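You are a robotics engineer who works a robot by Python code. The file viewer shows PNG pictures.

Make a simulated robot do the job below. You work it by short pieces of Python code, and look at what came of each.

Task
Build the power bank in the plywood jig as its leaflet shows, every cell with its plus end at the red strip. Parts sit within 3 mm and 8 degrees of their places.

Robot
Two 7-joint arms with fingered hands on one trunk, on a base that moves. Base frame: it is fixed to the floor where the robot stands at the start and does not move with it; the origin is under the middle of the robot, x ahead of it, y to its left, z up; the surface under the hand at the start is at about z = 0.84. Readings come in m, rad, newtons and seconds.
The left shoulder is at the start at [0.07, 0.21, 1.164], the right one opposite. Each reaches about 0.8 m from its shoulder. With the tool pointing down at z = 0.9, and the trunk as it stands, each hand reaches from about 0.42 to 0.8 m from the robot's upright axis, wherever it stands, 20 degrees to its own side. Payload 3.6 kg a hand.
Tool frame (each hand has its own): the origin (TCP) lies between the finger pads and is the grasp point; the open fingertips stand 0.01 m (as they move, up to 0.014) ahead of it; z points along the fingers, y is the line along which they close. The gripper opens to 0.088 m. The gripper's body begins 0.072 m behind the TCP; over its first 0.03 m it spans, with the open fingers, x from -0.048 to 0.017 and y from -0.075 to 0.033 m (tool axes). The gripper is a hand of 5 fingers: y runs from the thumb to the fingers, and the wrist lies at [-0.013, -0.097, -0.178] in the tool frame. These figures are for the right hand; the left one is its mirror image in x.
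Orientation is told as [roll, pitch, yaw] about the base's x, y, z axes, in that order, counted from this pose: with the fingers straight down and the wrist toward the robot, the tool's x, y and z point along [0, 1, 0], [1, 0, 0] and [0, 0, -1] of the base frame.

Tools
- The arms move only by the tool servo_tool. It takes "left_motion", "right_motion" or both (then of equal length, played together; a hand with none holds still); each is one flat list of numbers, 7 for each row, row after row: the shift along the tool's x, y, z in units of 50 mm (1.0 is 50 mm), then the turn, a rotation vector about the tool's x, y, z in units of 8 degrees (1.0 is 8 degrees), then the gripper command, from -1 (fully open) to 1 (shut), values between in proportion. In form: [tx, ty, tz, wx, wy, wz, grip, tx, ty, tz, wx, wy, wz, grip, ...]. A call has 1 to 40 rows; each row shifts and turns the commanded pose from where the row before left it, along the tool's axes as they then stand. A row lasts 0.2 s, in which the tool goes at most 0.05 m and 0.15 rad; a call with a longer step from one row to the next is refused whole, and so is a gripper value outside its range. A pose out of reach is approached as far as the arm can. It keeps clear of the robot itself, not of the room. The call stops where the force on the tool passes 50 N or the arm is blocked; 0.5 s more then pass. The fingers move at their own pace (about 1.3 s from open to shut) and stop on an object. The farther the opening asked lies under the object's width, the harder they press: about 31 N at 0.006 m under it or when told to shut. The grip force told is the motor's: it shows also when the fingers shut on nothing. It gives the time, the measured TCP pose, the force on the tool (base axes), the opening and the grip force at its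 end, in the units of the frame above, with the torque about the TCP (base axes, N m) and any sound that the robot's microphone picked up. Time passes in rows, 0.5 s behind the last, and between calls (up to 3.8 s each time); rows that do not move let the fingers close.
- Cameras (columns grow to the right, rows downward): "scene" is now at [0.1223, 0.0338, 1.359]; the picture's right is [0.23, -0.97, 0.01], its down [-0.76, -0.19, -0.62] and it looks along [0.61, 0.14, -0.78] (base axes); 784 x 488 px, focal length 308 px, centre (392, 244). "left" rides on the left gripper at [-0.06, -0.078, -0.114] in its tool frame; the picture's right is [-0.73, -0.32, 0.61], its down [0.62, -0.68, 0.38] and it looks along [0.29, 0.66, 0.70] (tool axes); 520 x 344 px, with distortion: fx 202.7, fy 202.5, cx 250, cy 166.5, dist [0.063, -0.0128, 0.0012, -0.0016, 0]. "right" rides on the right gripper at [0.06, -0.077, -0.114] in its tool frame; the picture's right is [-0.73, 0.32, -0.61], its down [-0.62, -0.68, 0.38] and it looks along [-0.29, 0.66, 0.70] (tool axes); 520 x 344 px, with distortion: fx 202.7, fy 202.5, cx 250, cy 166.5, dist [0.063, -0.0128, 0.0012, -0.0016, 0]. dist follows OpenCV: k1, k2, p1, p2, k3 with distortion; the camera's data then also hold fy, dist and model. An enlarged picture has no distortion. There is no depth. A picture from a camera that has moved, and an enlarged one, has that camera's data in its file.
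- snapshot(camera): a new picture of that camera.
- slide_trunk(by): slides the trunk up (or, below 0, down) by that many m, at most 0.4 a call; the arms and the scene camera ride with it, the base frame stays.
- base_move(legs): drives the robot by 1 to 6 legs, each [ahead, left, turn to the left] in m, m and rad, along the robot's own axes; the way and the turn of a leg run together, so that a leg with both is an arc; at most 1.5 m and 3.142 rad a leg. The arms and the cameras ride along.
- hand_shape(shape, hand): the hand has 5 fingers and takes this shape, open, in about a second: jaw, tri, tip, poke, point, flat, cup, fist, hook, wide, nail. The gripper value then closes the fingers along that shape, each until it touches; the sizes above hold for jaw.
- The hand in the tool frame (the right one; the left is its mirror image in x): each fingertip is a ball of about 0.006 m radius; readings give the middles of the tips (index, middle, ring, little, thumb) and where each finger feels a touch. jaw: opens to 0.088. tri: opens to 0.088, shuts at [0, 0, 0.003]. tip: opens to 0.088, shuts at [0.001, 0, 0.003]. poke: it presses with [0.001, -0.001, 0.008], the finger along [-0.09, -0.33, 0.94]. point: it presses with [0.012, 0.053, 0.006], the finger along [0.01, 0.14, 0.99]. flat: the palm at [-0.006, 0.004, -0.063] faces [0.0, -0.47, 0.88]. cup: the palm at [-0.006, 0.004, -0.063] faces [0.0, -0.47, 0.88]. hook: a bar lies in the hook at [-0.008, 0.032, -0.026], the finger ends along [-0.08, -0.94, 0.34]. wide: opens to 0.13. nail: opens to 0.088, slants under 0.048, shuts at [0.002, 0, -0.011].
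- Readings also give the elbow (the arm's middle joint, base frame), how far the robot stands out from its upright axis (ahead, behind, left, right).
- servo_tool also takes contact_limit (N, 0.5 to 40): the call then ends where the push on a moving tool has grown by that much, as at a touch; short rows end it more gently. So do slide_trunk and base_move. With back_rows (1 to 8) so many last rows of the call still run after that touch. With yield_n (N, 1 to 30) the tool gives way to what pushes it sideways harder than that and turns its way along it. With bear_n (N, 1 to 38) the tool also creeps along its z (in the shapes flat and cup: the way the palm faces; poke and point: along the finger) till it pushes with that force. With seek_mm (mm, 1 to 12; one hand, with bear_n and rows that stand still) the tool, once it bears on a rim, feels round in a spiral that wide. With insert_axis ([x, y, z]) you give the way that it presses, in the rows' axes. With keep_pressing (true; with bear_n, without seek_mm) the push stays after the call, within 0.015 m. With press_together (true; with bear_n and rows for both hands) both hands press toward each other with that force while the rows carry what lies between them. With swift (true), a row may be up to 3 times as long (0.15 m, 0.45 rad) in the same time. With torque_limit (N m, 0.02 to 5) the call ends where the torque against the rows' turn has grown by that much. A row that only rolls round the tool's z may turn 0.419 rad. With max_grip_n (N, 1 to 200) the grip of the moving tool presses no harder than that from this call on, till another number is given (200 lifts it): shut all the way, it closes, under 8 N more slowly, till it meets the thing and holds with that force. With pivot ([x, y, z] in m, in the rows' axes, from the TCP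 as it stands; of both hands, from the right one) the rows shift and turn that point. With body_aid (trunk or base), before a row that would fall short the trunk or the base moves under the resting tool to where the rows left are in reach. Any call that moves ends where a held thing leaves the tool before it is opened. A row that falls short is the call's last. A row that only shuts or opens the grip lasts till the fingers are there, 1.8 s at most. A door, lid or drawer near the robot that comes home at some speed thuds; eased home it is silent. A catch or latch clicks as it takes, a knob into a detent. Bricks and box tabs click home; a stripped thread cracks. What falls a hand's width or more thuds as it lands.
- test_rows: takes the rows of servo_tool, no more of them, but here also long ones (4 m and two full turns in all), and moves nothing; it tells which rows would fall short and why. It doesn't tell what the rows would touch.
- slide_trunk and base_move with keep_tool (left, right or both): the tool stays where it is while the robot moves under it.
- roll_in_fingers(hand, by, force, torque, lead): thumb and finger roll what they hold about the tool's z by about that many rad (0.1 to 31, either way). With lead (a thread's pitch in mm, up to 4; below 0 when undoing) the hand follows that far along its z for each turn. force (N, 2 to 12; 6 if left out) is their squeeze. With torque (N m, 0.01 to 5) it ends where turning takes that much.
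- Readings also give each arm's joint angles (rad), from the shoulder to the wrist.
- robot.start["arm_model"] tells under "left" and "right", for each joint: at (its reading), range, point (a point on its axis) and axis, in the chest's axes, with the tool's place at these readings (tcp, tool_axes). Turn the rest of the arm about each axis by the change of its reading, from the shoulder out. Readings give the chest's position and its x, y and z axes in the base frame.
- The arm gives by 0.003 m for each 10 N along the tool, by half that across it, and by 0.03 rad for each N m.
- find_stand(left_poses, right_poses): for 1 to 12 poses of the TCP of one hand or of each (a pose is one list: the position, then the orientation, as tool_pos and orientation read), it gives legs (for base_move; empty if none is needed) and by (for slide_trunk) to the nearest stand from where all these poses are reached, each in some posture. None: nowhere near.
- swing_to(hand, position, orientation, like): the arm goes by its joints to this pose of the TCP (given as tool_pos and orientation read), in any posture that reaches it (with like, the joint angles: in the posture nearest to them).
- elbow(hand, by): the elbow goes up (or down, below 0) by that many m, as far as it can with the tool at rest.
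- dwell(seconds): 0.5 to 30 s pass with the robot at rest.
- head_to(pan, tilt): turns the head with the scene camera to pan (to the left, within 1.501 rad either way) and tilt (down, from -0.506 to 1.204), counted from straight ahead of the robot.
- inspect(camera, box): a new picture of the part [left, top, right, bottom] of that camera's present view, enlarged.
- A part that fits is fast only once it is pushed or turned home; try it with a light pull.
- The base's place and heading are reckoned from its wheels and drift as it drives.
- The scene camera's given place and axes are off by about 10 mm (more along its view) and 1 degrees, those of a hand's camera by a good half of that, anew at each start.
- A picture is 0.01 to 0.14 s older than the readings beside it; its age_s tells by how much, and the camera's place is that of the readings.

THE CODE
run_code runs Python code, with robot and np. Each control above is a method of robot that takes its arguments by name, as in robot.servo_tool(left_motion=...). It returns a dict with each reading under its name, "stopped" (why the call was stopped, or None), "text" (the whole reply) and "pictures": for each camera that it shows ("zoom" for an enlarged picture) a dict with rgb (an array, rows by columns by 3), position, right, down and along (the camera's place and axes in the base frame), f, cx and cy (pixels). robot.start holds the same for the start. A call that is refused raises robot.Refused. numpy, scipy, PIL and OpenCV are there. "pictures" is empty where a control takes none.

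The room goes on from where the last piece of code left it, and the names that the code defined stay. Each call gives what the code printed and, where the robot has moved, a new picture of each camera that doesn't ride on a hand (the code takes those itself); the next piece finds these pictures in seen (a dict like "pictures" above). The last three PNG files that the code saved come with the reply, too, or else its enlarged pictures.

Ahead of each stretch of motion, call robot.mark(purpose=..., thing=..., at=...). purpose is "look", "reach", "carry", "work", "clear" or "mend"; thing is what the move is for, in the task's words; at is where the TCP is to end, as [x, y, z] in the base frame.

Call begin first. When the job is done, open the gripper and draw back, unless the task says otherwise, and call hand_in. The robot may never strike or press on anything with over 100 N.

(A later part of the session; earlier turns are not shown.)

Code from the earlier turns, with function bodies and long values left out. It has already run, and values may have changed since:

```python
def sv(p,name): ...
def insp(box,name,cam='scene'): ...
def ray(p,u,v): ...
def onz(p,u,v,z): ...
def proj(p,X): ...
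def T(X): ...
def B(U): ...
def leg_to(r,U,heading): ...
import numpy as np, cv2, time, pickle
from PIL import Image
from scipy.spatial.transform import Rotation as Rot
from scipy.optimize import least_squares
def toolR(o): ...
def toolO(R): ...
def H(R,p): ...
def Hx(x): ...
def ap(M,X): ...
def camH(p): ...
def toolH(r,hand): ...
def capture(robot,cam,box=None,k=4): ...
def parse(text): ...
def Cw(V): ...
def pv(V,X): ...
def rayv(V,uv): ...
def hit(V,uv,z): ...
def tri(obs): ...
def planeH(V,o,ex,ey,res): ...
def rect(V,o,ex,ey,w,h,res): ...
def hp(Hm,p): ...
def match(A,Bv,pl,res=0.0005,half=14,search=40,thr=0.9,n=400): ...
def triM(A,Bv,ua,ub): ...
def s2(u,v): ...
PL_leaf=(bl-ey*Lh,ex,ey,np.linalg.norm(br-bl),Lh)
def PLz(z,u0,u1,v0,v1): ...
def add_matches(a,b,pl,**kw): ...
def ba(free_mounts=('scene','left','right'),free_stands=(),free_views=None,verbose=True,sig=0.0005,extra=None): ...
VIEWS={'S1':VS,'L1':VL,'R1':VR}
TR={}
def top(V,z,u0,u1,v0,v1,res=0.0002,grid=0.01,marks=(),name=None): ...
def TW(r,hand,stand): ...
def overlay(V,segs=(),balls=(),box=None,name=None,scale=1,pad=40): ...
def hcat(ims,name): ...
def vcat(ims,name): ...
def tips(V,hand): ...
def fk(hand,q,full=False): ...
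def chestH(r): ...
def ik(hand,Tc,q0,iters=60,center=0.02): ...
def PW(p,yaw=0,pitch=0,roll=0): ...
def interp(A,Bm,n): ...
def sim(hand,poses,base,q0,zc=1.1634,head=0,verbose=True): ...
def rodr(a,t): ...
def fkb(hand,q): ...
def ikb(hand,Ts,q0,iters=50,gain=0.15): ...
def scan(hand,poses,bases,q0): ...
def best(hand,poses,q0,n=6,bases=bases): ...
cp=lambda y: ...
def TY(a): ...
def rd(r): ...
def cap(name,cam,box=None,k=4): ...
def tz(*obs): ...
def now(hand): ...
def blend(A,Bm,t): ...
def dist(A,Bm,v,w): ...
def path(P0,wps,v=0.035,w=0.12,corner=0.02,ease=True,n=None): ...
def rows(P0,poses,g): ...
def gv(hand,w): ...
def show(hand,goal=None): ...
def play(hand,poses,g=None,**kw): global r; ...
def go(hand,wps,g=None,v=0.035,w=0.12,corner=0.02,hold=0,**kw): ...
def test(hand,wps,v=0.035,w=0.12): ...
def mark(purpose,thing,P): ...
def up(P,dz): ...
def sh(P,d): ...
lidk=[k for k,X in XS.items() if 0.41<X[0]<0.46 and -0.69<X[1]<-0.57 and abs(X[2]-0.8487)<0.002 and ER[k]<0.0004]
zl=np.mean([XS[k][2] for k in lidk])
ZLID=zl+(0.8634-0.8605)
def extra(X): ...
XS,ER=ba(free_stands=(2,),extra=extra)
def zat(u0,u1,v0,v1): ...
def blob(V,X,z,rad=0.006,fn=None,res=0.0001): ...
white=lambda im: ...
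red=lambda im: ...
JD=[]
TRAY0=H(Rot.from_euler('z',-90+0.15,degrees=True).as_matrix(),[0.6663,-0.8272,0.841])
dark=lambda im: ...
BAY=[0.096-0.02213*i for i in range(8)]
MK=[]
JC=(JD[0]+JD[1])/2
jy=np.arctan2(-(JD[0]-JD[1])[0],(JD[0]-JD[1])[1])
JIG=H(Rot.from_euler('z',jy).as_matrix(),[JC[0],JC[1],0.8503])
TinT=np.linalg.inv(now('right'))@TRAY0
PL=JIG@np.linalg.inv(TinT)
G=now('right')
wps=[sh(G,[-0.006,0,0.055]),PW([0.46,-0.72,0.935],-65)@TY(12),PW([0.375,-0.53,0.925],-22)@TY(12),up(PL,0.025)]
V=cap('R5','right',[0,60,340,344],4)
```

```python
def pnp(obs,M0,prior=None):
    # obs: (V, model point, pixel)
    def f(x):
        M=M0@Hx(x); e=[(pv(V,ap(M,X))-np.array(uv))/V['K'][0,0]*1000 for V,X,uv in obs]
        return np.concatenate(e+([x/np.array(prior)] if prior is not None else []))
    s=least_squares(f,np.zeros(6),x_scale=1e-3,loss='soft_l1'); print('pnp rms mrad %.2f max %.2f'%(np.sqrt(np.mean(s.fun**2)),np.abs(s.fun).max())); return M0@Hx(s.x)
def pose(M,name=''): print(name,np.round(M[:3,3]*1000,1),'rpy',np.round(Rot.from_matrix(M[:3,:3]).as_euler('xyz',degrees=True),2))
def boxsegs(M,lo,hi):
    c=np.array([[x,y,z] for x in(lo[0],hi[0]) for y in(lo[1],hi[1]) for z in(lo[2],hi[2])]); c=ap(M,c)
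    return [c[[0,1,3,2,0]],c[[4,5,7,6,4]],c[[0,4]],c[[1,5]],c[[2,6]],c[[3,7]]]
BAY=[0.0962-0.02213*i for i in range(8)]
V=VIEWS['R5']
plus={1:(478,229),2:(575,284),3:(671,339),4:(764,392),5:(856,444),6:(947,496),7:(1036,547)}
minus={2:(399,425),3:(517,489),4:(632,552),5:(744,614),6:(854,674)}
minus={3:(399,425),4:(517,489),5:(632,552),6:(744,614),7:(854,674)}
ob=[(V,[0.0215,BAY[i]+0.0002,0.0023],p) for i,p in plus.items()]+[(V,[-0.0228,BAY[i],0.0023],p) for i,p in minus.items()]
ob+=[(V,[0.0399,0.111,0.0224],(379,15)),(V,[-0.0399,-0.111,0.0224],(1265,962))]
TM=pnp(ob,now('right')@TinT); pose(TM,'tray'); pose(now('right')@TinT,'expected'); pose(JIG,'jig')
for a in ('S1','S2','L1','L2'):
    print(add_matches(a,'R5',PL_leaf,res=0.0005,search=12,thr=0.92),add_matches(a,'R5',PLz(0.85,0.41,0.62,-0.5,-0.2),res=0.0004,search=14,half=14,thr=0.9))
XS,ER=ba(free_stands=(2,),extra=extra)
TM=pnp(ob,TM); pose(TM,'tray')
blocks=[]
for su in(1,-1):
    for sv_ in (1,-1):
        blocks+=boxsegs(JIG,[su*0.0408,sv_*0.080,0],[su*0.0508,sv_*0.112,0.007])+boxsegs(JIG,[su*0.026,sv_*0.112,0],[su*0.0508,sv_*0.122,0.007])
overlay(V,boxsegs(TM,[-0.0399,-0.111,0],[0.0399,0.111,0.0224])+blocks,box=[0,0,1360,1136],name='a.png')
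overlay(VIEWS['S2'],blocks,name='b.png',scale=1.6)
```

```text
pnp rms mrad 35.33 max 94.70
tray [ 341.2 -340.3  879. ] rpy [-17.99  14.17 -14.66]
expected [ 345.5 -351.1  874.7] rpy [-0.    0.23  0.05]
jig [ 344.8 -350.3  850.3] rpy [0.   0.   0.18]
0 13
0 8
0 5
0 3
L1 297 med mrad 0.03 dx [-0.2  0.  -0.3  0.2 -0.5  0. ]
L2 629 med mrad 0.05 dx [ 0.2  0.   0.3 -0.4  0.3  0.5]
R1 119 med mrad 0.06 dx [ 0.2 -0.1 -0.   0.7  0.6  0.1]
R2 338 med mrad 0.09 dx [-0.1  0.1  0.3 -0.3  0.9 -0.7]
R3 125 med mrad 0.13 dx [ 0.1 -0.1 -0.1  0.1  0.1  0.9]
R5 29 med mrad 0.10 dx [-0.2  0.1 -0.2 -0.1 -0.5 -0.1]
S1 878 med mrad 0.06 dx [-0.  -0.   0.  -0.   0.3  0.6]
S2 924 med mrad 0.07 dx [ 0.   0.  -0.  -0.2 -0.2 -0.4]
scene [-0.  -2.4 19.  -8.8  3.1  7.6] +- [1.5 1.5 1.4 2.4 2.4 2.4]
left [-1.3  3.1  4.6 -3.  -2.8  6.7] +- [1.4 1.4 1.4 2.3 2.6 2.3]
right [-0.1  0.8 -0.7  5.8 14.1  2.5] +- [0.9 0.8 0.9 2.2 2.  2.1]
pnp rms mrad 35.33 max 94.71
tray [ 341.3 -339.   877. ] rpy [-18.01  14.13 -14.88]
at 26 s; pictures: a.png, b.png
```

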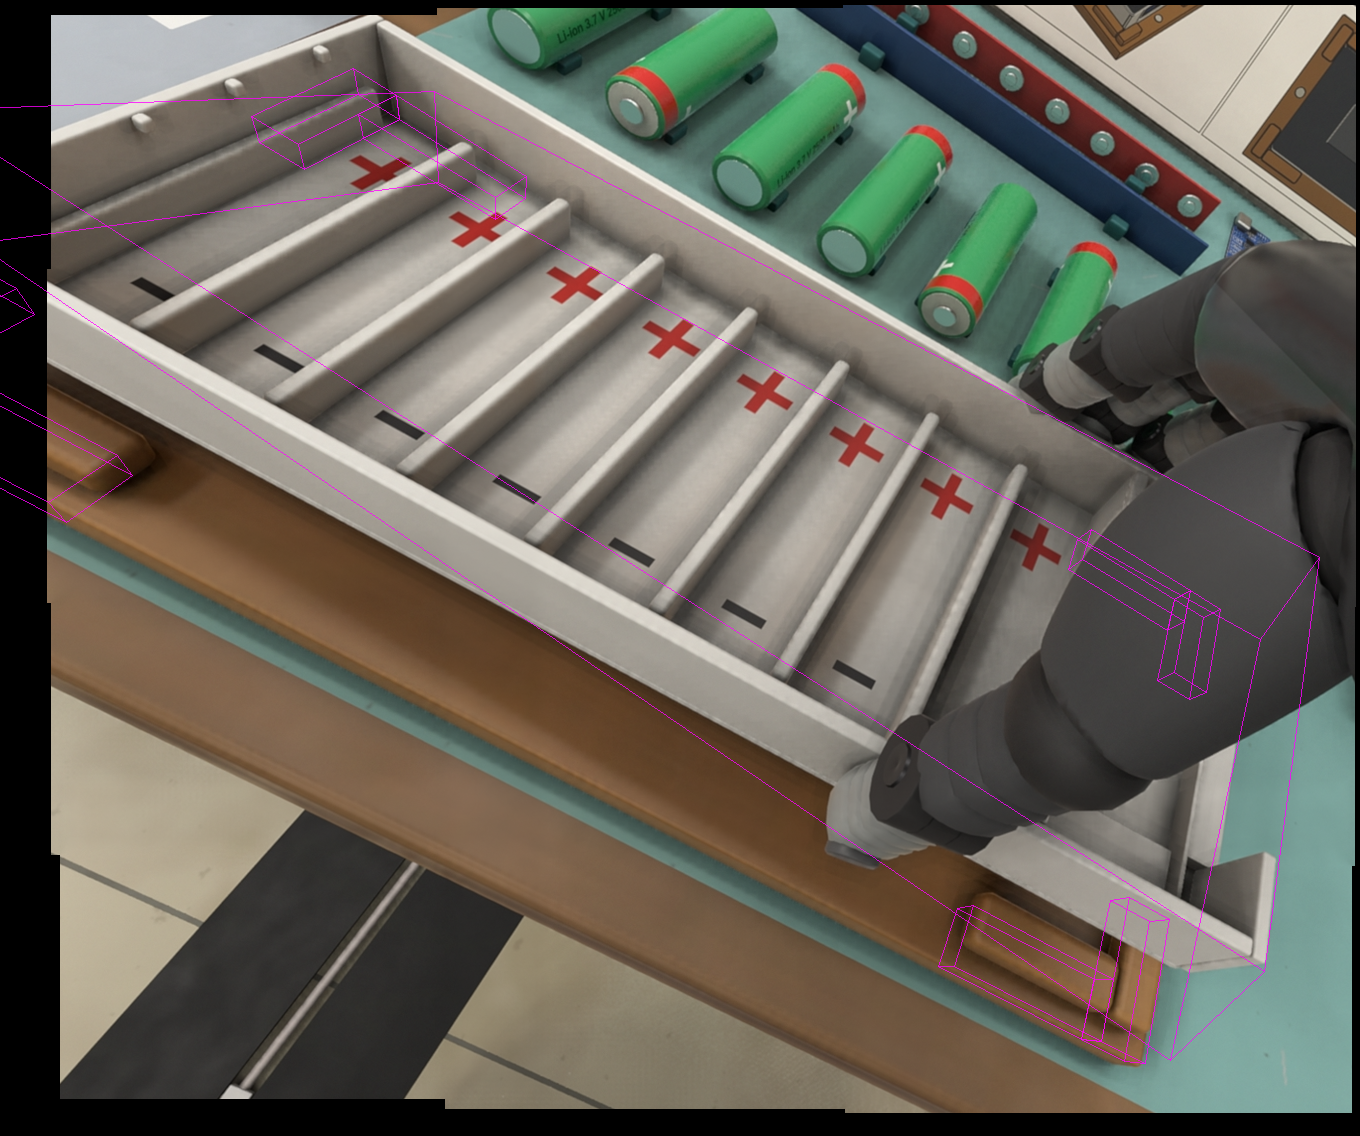

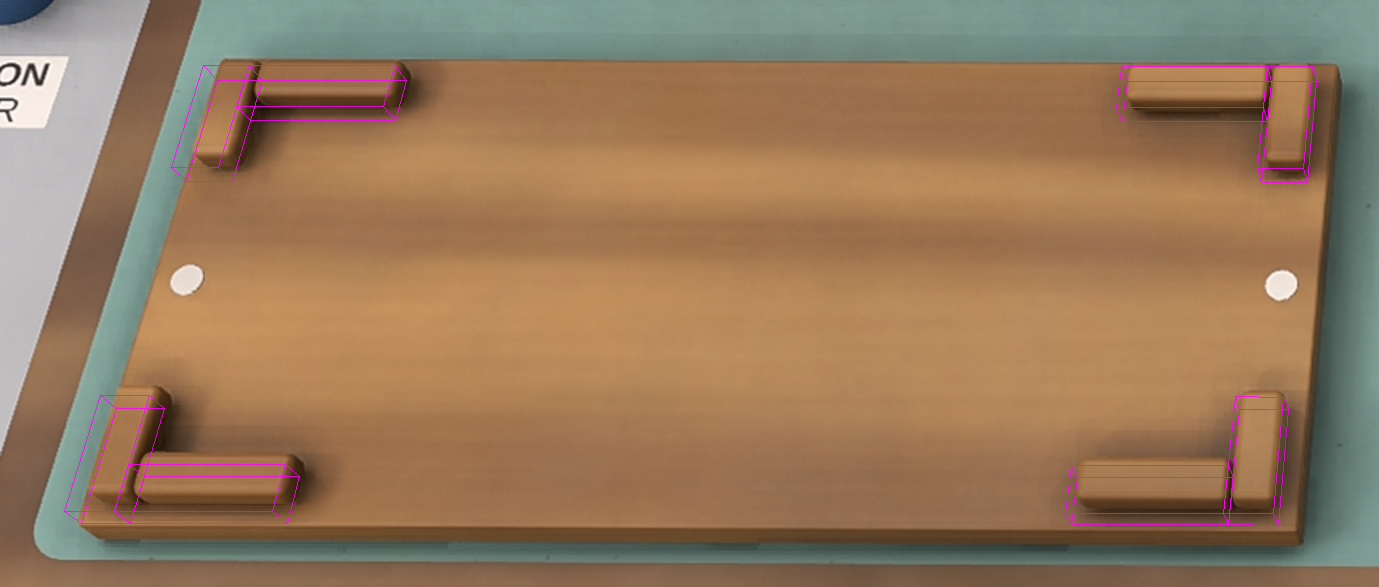

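```python
def jigpose():
    a,b=XS[('man','jig',1)],XS[('man','jig',2)]; c=(a+b)/2; jy=np.arctan2(-(a-b)[0],(a-b)[1])
    print('jig discs',np.round(a*1000,1),np.round(b*1000,1),np.linalg.norm(a-b))
    return H(Rot.from_euler('z',jy).as_matrix(),[c[0],c[1],c[2]-0.0003])
JIG=jigpose(); pose(JIG,'jig')
print('label',zat(0.37,0.405,-0.17,-0.11).mean())
for i in (2,4,6):
    X=[0.6095+0.0215*i,-0.8495]
    ob_=[(VIEWS[n],blob(VIEWS[n],X,0.8435,0.009,red)) for n in ('R2','R3')]
    print(np.round(tri(ob_)[0]*1000,2))
minus={2:(399,425),3:(517,489),4:(632,552),5:(744,614),6:(854,674)}
ob=[(V,[0.0215,BAY[i]+0.0002,0.0023],p) for i,p in plus.items()]+[(V,[-0.0228,BAY[i],0.0023],p) for i,p in minus.items()]
ob+=[(V,[0.0399,0.111,0.0224],(379,15)),(V,[-0.0399,-0.111,0.0224],(1265,962))]
TM=pnp(ob,now('right')@TinT); pose(TM,'tray')
def blocks(JIG):
    b=[]
    for su in(1,-1):
        for sv_ in (1,-1):
            b+=boxsegs(JIG,[su*0.0405,sv_*0.080,0],[su*0.0505,sv_*0.1115,0.007])+boxsegs(JIG,[su*0.0255,sv_*0.1115,0],[su*0.0505,sv_*0.1215,0.007])
    return b
overlay(V,boxsegs(TM,[-0.0399,-0.111,0],[0.0399,0.111,0.0224])+blocks(JIG),box=[0,0,1360,1136],name='a.png')
overlay(VIEWS['S2'],blocks(JIG),name='b.png',scale=1.6)
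hcat([top(VIEWS[n],0.8635,0.54,0.79,-0.88,-0.775,res=0.00025) for n in ('S2','R2','R3')],'c.png')
```

```text
jig discs [ 347.4 -234.8  850.5] [ 347.2 -468.5  850.3] 0.23368261206510307
jig [ 347.3 -351.6  850.1] rpy [ 0.    0.   -0.03]
label 840.5428571428572
[ 652.17 -849.49  840.92]
[ 696.5  -849.27  841.52]
[ 740.48 -848.96  842.38]
pnp rms mrad 1.18 max 4.56
tray [ 347.4 -352.2  869.6] rpy [-4.78  1.27 -1.32]
at 26 s; pictures: a.png, b.png, c.png
```

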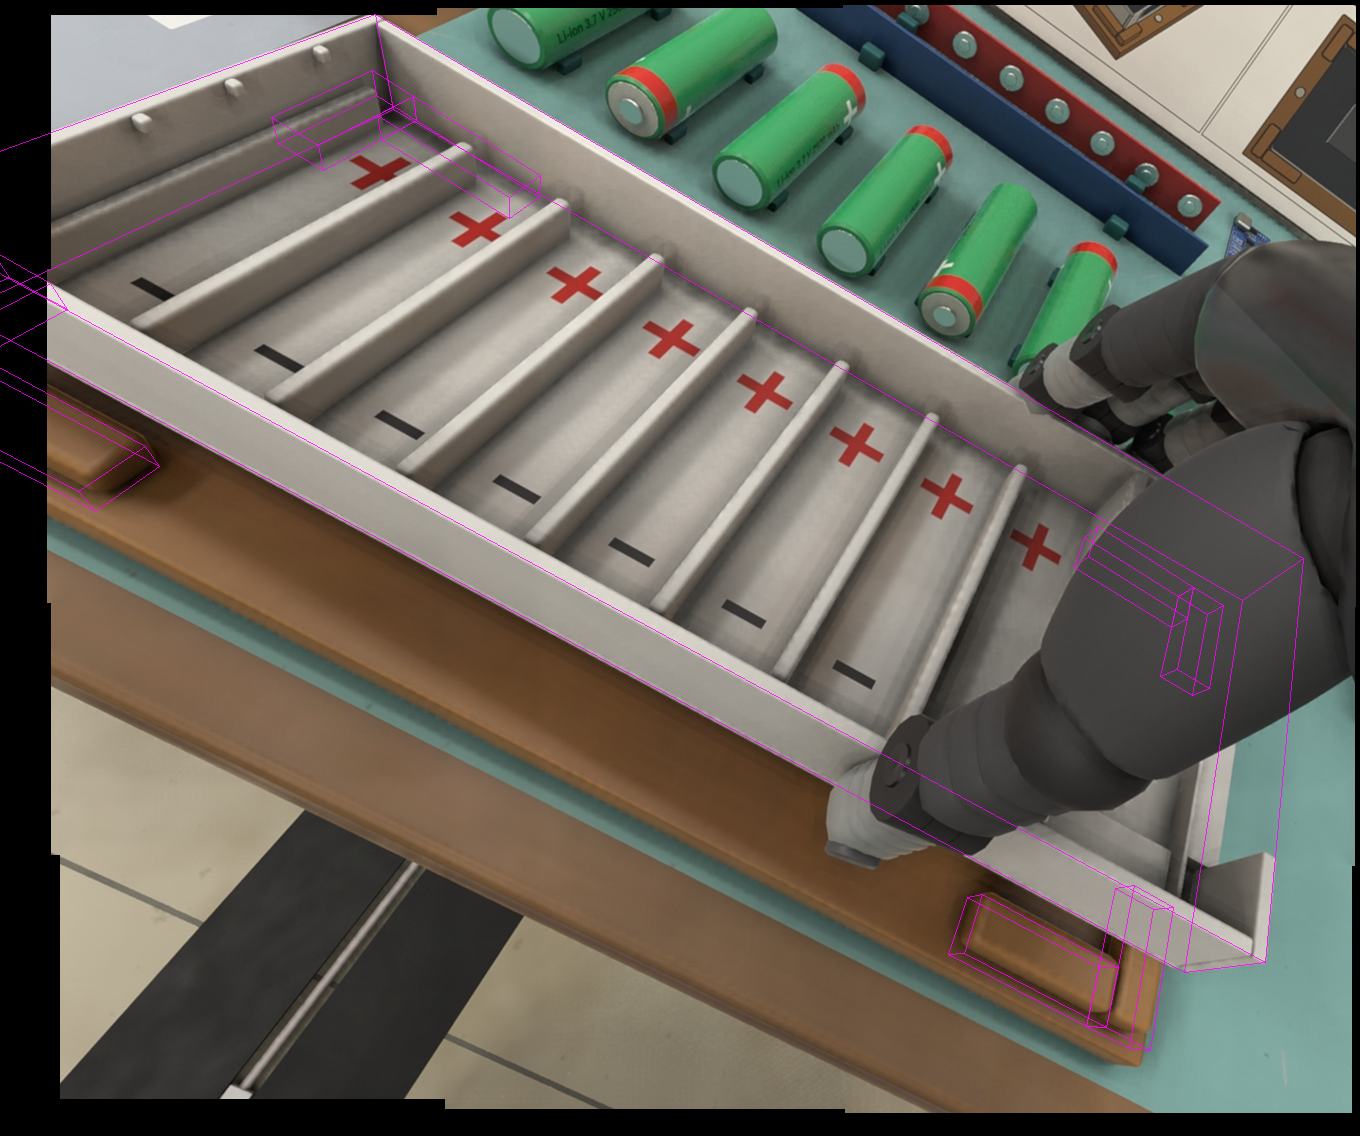

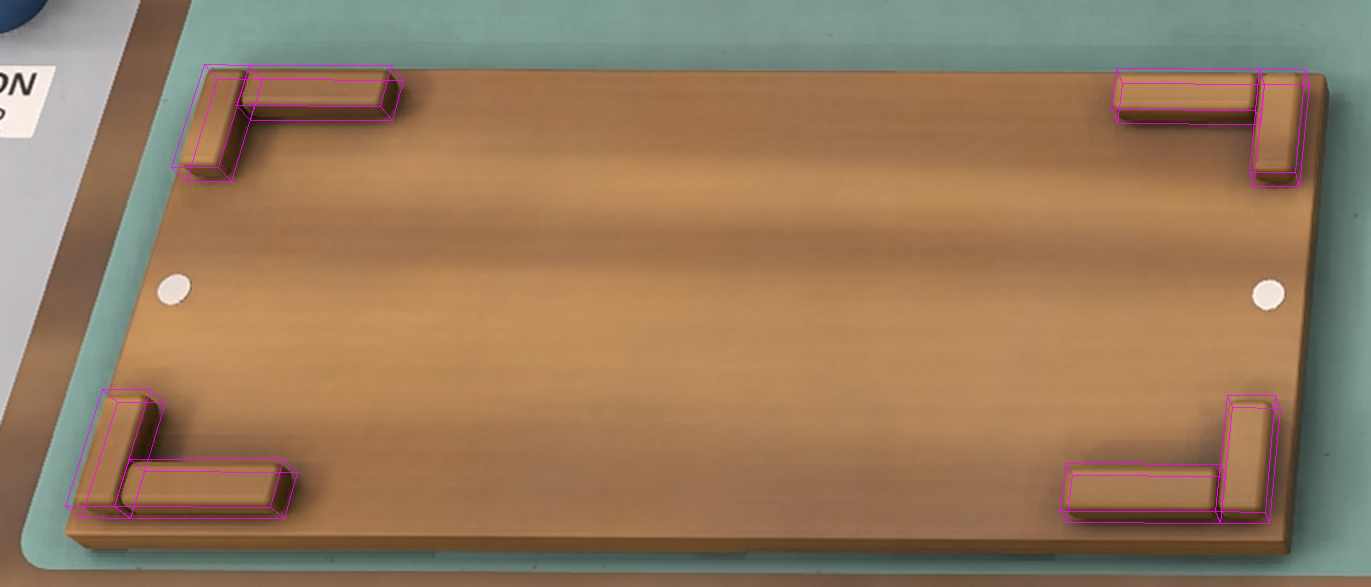

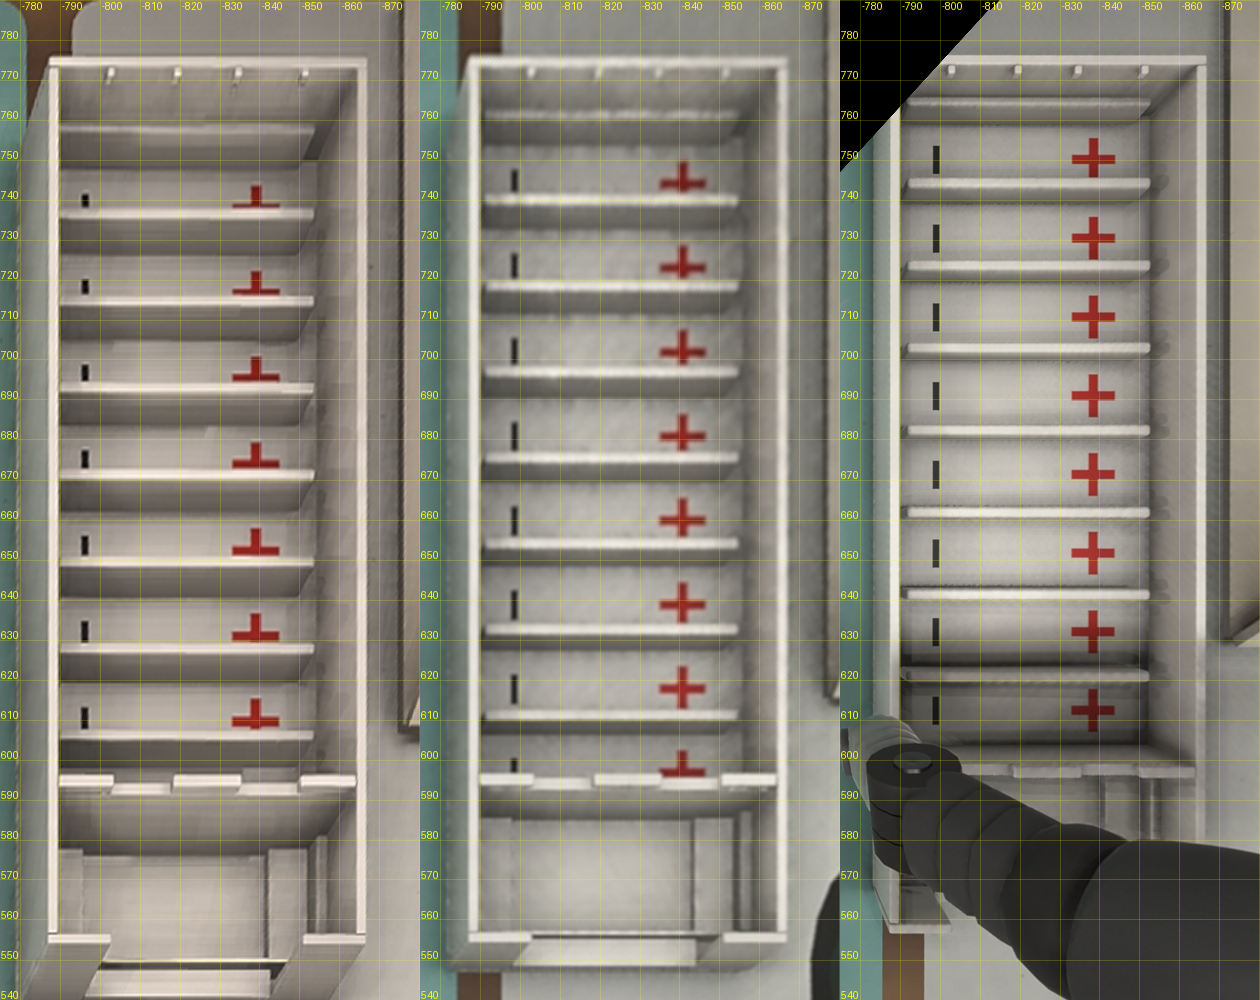

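```python
labk=[k for k,X in XS.items() if 0.37<X[0]<0.405 and -0.17<X[1]<-0.11 and abs(X[2]-0.8405)<0.001 and ER[k]<0.0004]
# flat things: find sets of points that lie on the mats
pts=[(*X,'%.1f'%(X[2]*1000-800)) for k,X in XS.items() if X[2]<0.845 and ER[k]<0.0003 and X[0]<0.8]
top(VIEWS['S2'],0.841,0.27,0.78,-1.25,-0.08,res=0.0007,grid=0,marks=pts,name='a.png')
vcat([top(VIEWS[n],0.857,0.285,0.325,-0.485,-0.225,res=0.0002) for n in ('S2','L2','R5')]+[top(VIEWS[n],0.850,0.285,0.325,-0.485,-0.225,res=0.0002) for n in ('S2','R5')],'b.png')
```

```text
at 26 s; pictures: a.png, b.png
```

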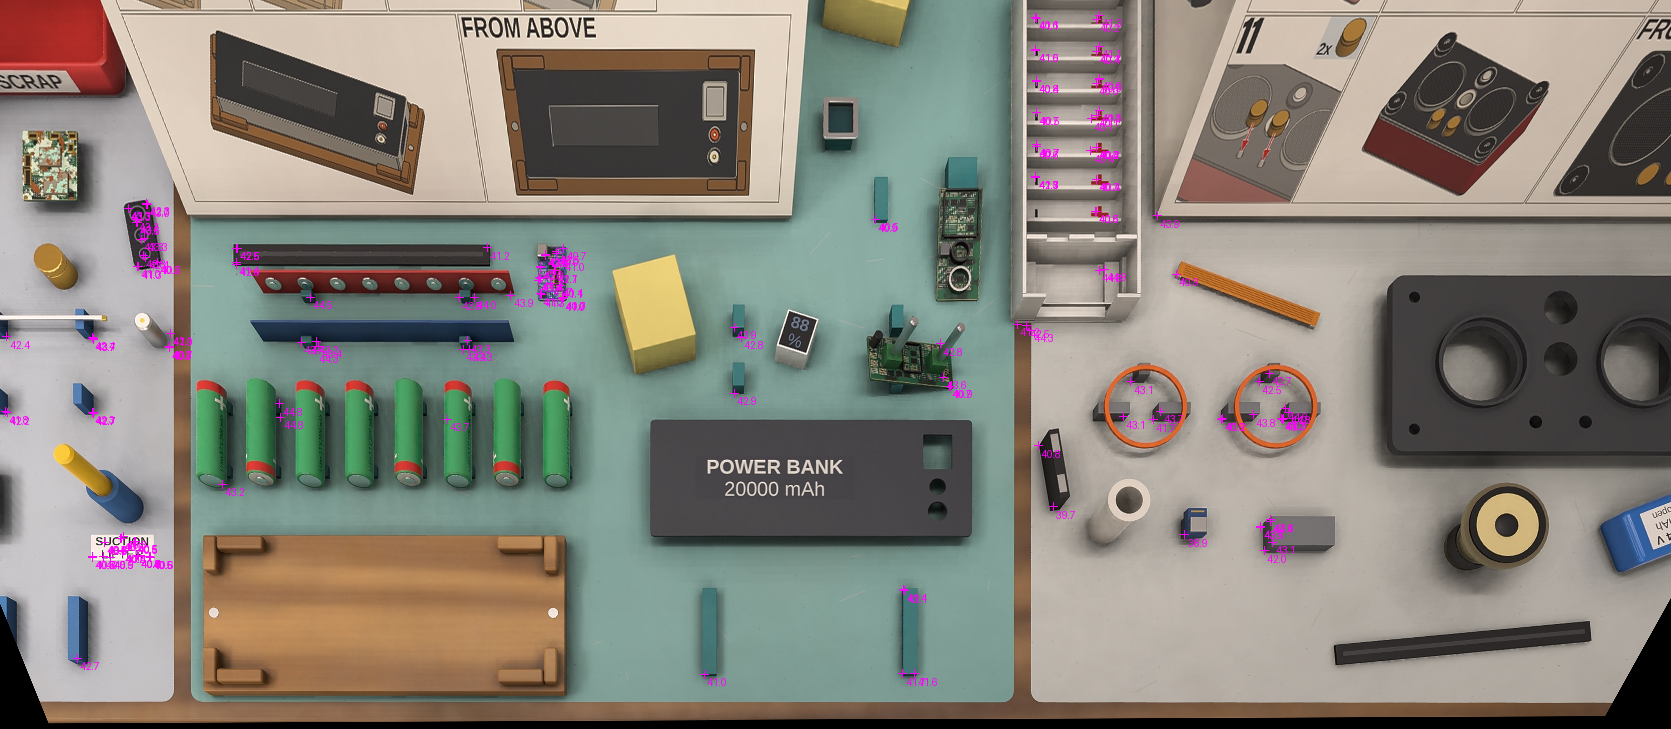

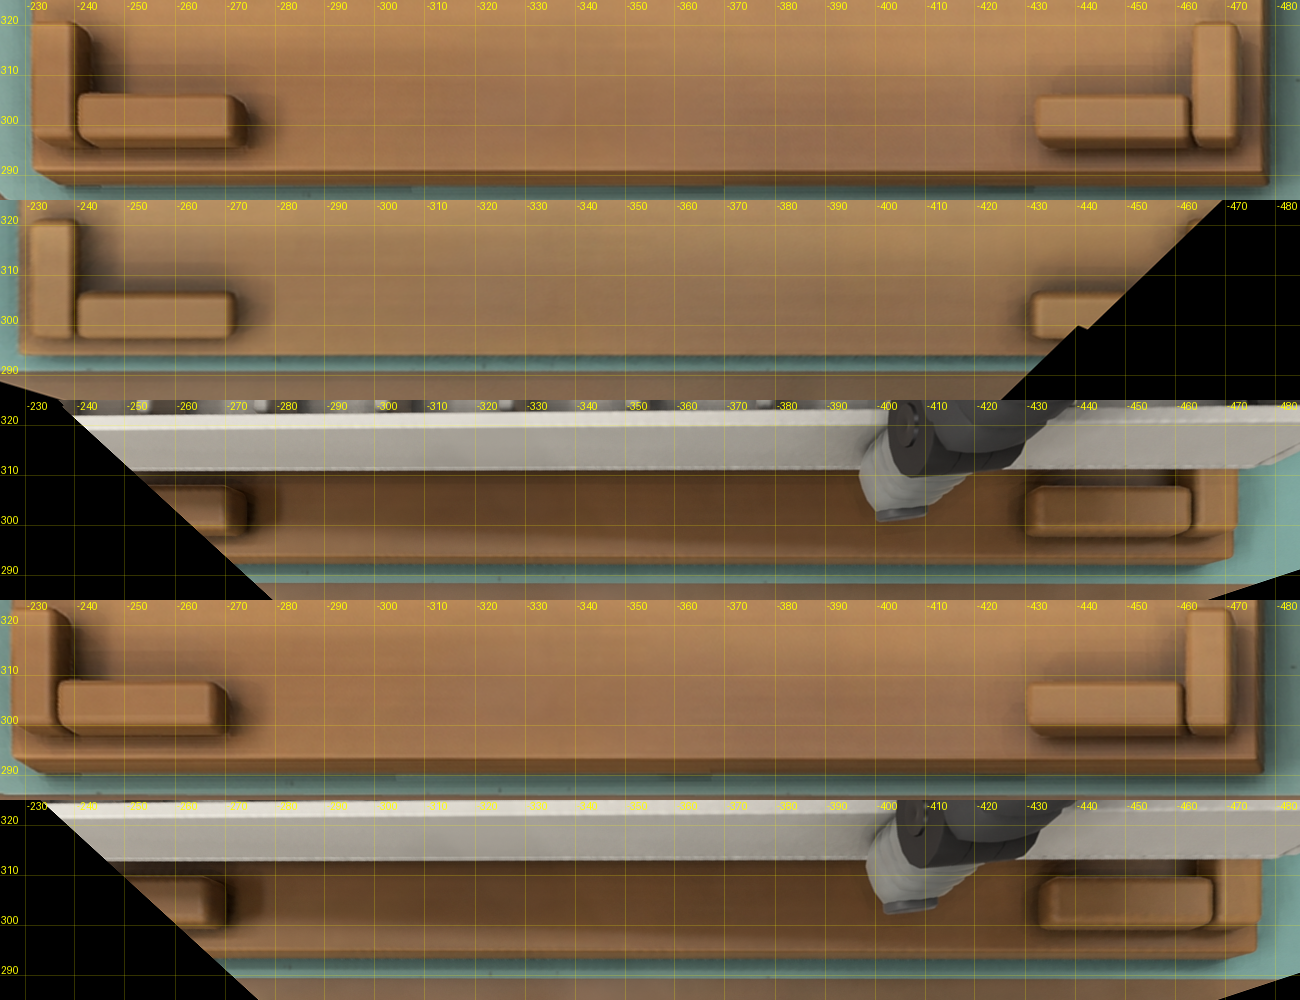

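```python
def man(name,*obs):
    TR[('man',name,0)]={n:pv(VIEWS[n],np.array([u/1000,v/1000,z])) for n,z,u,v in obs}
def ncc_pt(a,b,X,half=0.006,search=0.003,res=0.0002,grad=True,axes=None):
    ex,ey=axes or (np.array([0,-1.,0]),np.array([-1.,0,0])); X=np.array(X,float)
    ia,Ha=rect(VIEWS[a],X-half*(ex+ey),ex,ey,2*half,2*half,res); s=half+search
    ib,Hb=rect(VIEWS[b],X-s*(ex+ey),ex,ey,2*s,2*s,res)
    def pre(i):
        g=cv2.GaussianBlur(i.astype(np.float32).mean(2),(0,0),1.5)
        if grad: g=np.hypot(cv2.Sobel(g,cv2.CV_32F,1,0),cv2.Sobel(g,cv2.CV_32F,0,1)); g=np.sqrt(g)
        return g
    c=cv2.matchTemplate(pre(ib),pre(ia),cv2.TM_CCOEFF_NORMED); j,i=np.unravel_index(np.argmax(c),c.shape)
    dx=dy=0
    if 0<i<c.shape[1]-1 and 0<j<c.shape[0]-1:
        dx=0.5*(c[j,i-1]-c[j,i+1])/(c[j,i-1]-2*c[j,i]+c[j,i+1]); dy=0.5*(c[j-1,i]-c[j+1,i])/(c[j-1,i]-2*c[j,i]+c[j+1,i])
    d=((i+dx)*res-search)*ex+((j+dy)*res-search)*ey
    return c[j,i],d,pv(VIEWS[a],X),pv(VIEWS[b],X+d)
man('pc',('S2',.85,293.4,-477.5),('R5',.85,294.7,-476.2))
man('b1',('S2',.857,306.2,-463.0),('R5',.857,307.7,-463.2))
man('b2',('S2',.857,306.3,-271.0),('L2',.857,306.5,-271.2),('R5',.857,307.8,-271.2))
flat=[k for k,X in XS.items() if 0.60<X[0]<0.77 and -0.86<X[1]<-0.79 and X[2]<0.843 and ER[k]<0.0004 and 'R3' in TR[k]]
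print(len(flat),len(labk))
def extra(X):
    P=np.array([X[k] for k in flat]); sl=np.polyfit(P[:,0],P[:,2],1)[0]; zl=np.mean([X[k][2] for k in labk])
    return np.array([(P[:,2].mean()-0.8430)/0.0006, (P[:,2].mean()-zl-0.0018)/0.0004, sl/0.003,(X[('man','jig',1)][2]-X[('man','jig',2)][2])/0.0003])
XS,ER=ba(free_stands=(2,),extra=extra); print(extra(XS))
print({k[1]:(np.round(XS[k]*1000,1),round(ER[k]*1000,2)) for k in XS if k[0]=='man'})
print(np.round(sorted([ER[k]*1000 for k in XS if 'R5' in TR[k]]),1))
JIG=jigpose(); pose(JIG,'jig'); TM=pnp(ob,TM); pose(TM,'tray')
vcat([top(VIEWS[n],0.857,0.285,0.325,-0.485,-0.225,res=0.0002) for n in ('S2','L2','R5')],'b.png')
```

```text
40 14
L1 297 med mrad 0.03 dx [-0.2  0.  -0.3  0.2 -0.4  0. ]
L2 630 med mrad 0.04 dx [ 0.2  0.   0.4 -0.3  0.2  0.6]
R1 119 med mrad 0.06 dx [ 0.2 -0.1  0.1  0.3  0.6  0. ]
R2 338 med mrad 0.09 dx [-0.1  0.1  0.5 -0.6  1.  -0.7]
R3 125 med mrad 0.13 dx [ 0.3 -0.3 -0.4  0.7  0.3  1.4]
R5 32 med mrad 0.11 dx [-0.3  0.2 -0.2 -0.  -0.7 -0.4]
S1 878 med mrad 0.06 dx [-0.  -0.   0.1 -0.1  0.4  0.5]
S2 927 med mrad 0.06 dx [ 0.  -0.  -0.1 -0.2 -0.2 -0.2]
scene [-1.  -3.3 18.7 -8.5  4.9  8.5] +- [1.3 1.3 1.4 2.2 2.1 2.3]
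left [-2.4  2.5  4.8 -1.4 -1.7  7.3] +- [1.3 1.3 1.2 2.2 2.1 2.2]
right [ 0.6 -0.1 -1.5  4.9 15.4  3.3] +- [0.6 0.8 1.  2.  1.8 1.9]
[-0.1121 -0.2969  0.2753 -0.0849]
{'jig': (array([ 347.9, -468.5,  851.3]), np.float64(0.07)), 'pc': (array([ 294.7, -477.3,  849.9]), np.float64(0.29)), 'b1': (array([ 307.3, -463.1,  858.6]), np.float64(0.99)), 'b2': (array([ 307.8, -271.3,  858. ]), np.float64(0.72))}
[0.1 0.1 0.1 0.1 0.1 0.1 0.1 0.1 0.2 0.2 0.2 0.2 0.2 0.2 0.2 0.2 0.2 0.3 0.3 0.3 0.3 0.4 0.4 0.4 0.4 0.4 0.5 0.5 0.6 0.7 1.  1.4]
jig discs [ 348.5 -234.9  851.2] [ 347.9 -468.5  851.3] 0.23364187380833162
jig [ 348.2 -351.7  850.9] rpy [ 0.    0.   -0.14]
pnp rms mrad 1.18 max 4.56
tray [ 347.3 -352.4  870.8] rpy [-4.82  1.27 -1.39]
at 26 s; pictures: b.png
```

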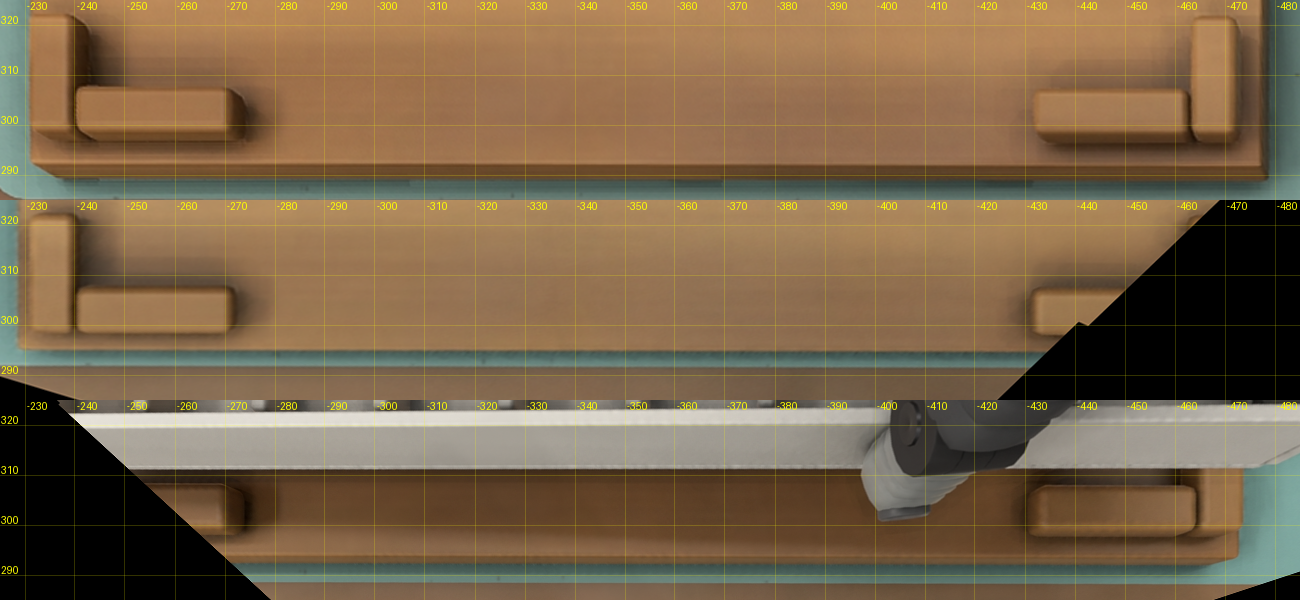

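```python
PL=sh(JIG,[0.0003,0,0])@np.linalg.inv(TM)@now('right'); print(PL[:3,3],np.degrees(toolO(PL[:3,:3])))
TinT=np.linalg.inv(now('right'))@TM
mark('carry','tray of the power bank',PL)
go('right',[up(PL,0.0095)],v=0.008,w=0.035)
V=cap('R6','right',[0,60,340,344],4)
def traymarks(V,TM,idx_p=range(1,8),idx_m=range(2,7)):
    ob=[]
    for idx,tu,fn,rad,dv in ((idx_p,0.0215,red,0.008,0.0002),(idx_m,-0.0228,dark,0.0048,0)):
        for i in idx:
            Xm=np.array([tu,BAY[i]+dv,0.0023]); ex,ey=-TM[:3,1],-TM[:3,0]; res=0.0001
            im,Hm=rect(V,ap(TM,Xm)-rad*(ex+ey),ex,ey,2*rad,2*rad,res)
            s=cv2.GaussianBlur(fn(im.astype(np.float32)),(0,0),1.5); lo,hi=np.percentile(s,40),np.percentile(s,97); m=(s>(lo+hi)/2).astype(np.uint8)
            n,lab,st,cen=cv2.connectedComponentsWithStats(m); j=1+np.argmax(st[1:,4]); ob.append((V,Xm,hp(Hm,cen[j])))
    return ob
TM=now('right')@TinT
ob=traymarks(V,TM,range(3,8),range(3,7))+[(V,[0.0399,0.111,0.0224],(379,15)),(V,[-0.0399,-0.111,0.0224],(1265,962))]
TM=pnp(ob,TM); pose(TM,'tray'); pose(JIG,'jig')
overlay(V,boxsegs(TM,[-0.0399,-0.111,0],[0.0399,0.111,0.0224])+blocks(JIG),box=[0,0,1360,1136],name='a.png')
V2=cap('S3','scene',[210,250,370,325],6)
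overlay(V2,boxsegs(TM,[-0.0399,-0.111,0],[0.0399,0.111,0.0224]),name='b.png',scale=1.6)
```

```text
[ 0.3464 -0.4001  0.8662] [16.8741 -0.8818  1.3079]
right at [ 344.7 -400.   875.5] rpy [16.8 -1.   1.3] w 79.0 f 21.7 F [-0.  -0.7 -1.2] err [-1.6  0.1 -0.2] mm [-0.08 -0.09  0.02] deg | stopped: None
    right_touch: [[0.0049, 0.0424, -0.0044], [-0.0087, 0.0423, 0.0046], [-0.0227, 0.0415, 0.0], -, [0.0007, -0.0383, -0.0067]]
    right joints allow a turn about the tool's z of: [1.222, -0.349]
pnp rms mrad 1.40 max 3.22
tray [ 347.4 -350.6  859.6] rpy [-0.01 -0.29 -0.21]
jig [ 348.2 -351.7  850.9] rpy [ 0.    0.   -0.14]
at 27 s; pictures: scene, a.png, b.png
```

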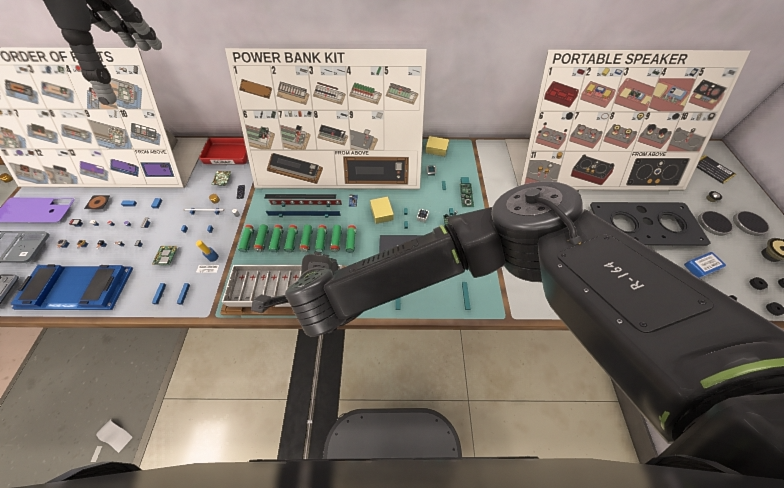

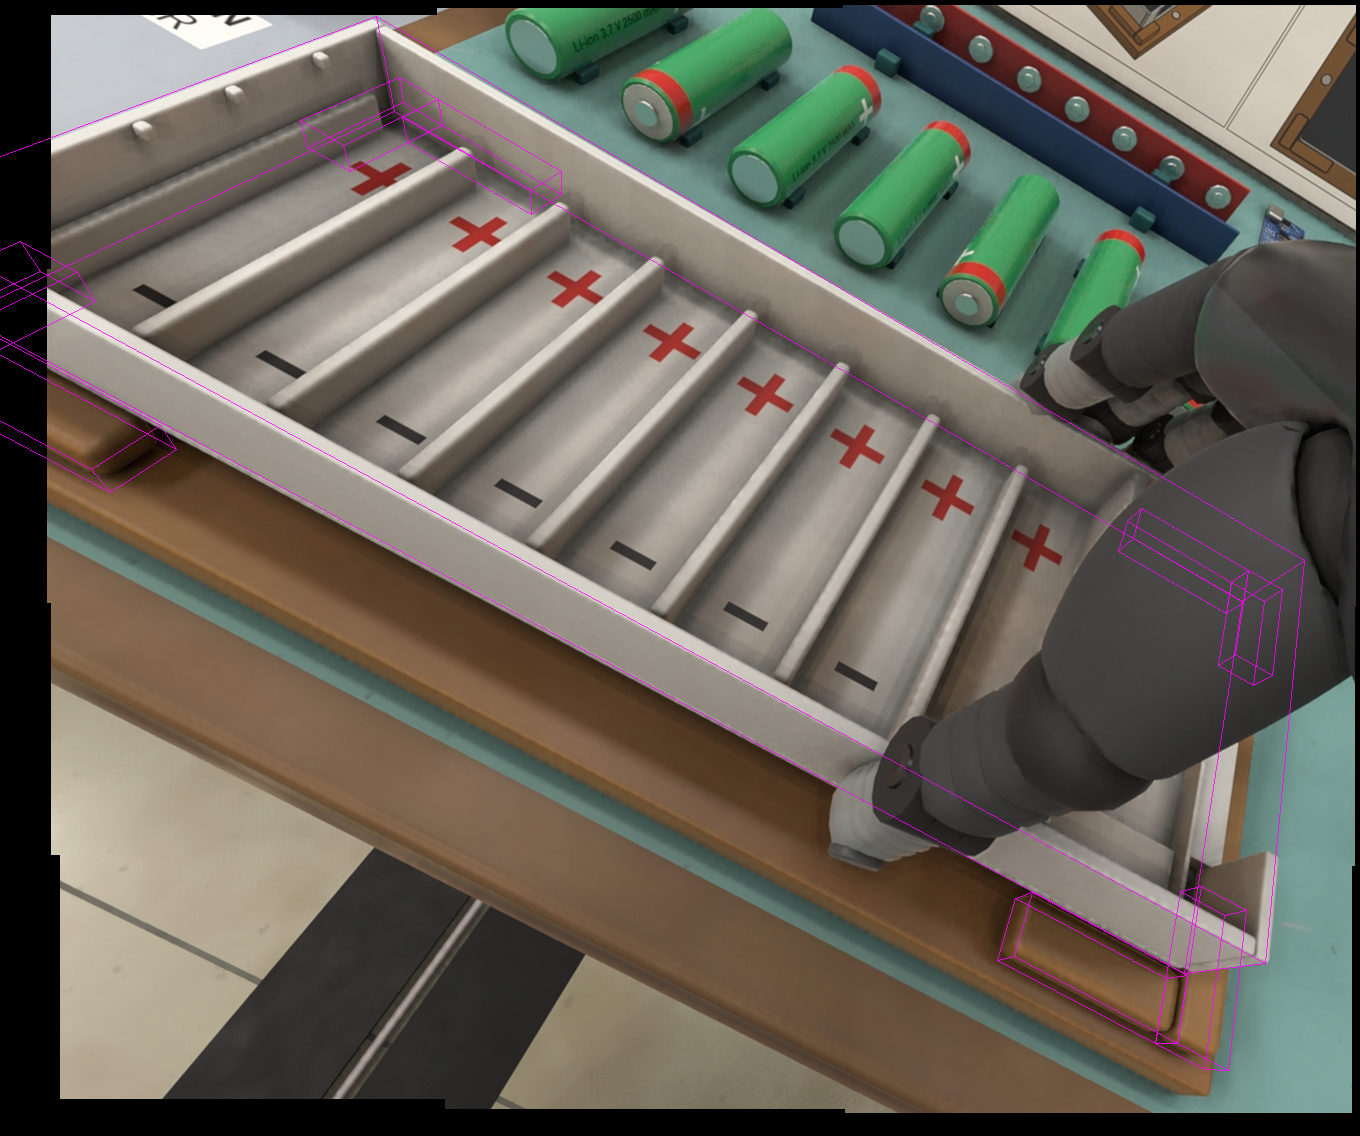

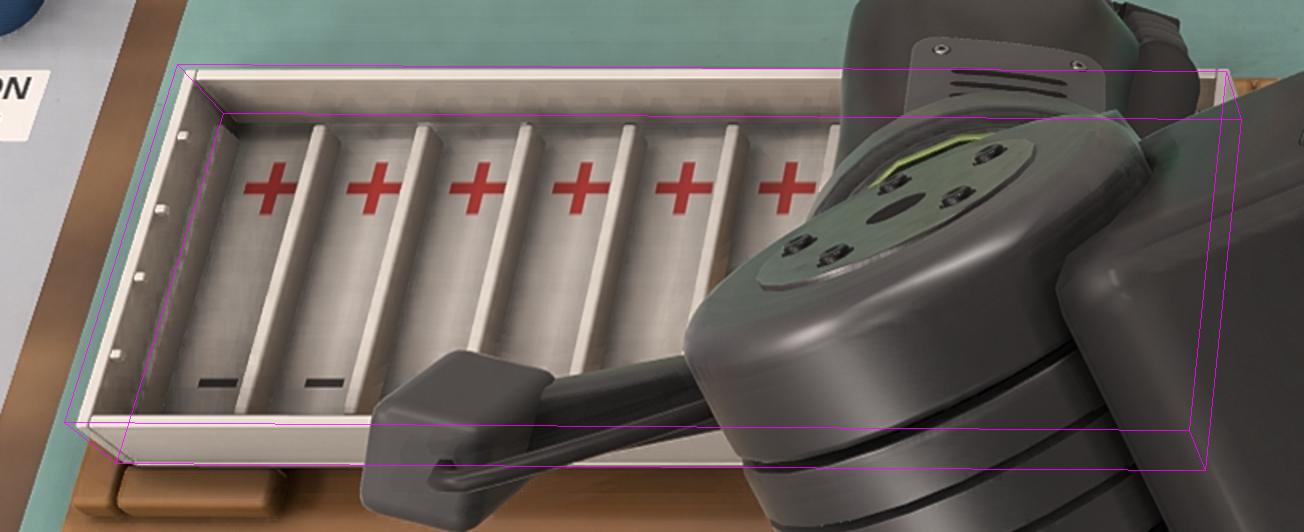

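```python
P=now('right')
A=sh(P,[0.001,-0.0004,-0.001]); 
go('right',[A,up(A,-0.0105)],v=0.003,corner=0,contact_limit=6)
V=cap('R7','right',[0,60,340,344],4)
overlay(V,boxsegs(JIG,[-0.0397,-0.1103,0],[0.0397,0.1103,0.0224]),box=[0,0,1360,1136],name='a.png')
```

```text
right at [ 346.4 -400.8  866.6] rpy [16.9 -1.   1.4] w 79.0 f 21.6 F [0.  0.1 3.5] err [ 0.7 -0.5  2.6] mm [0.11 0.   0.12] deg | stopped: None
    right_touch: [[0.0052, 0.0435, -0.0037], [-0.0091, 0.042, 0.0041], [-0.0229, 0.042, 0.0002], -, [0.0013, -0.038, -0.0075]]
    right joints allow a turn about the tool's z of: [1.222, -0.349]
at 29 s; pictures: scene, a.png
```

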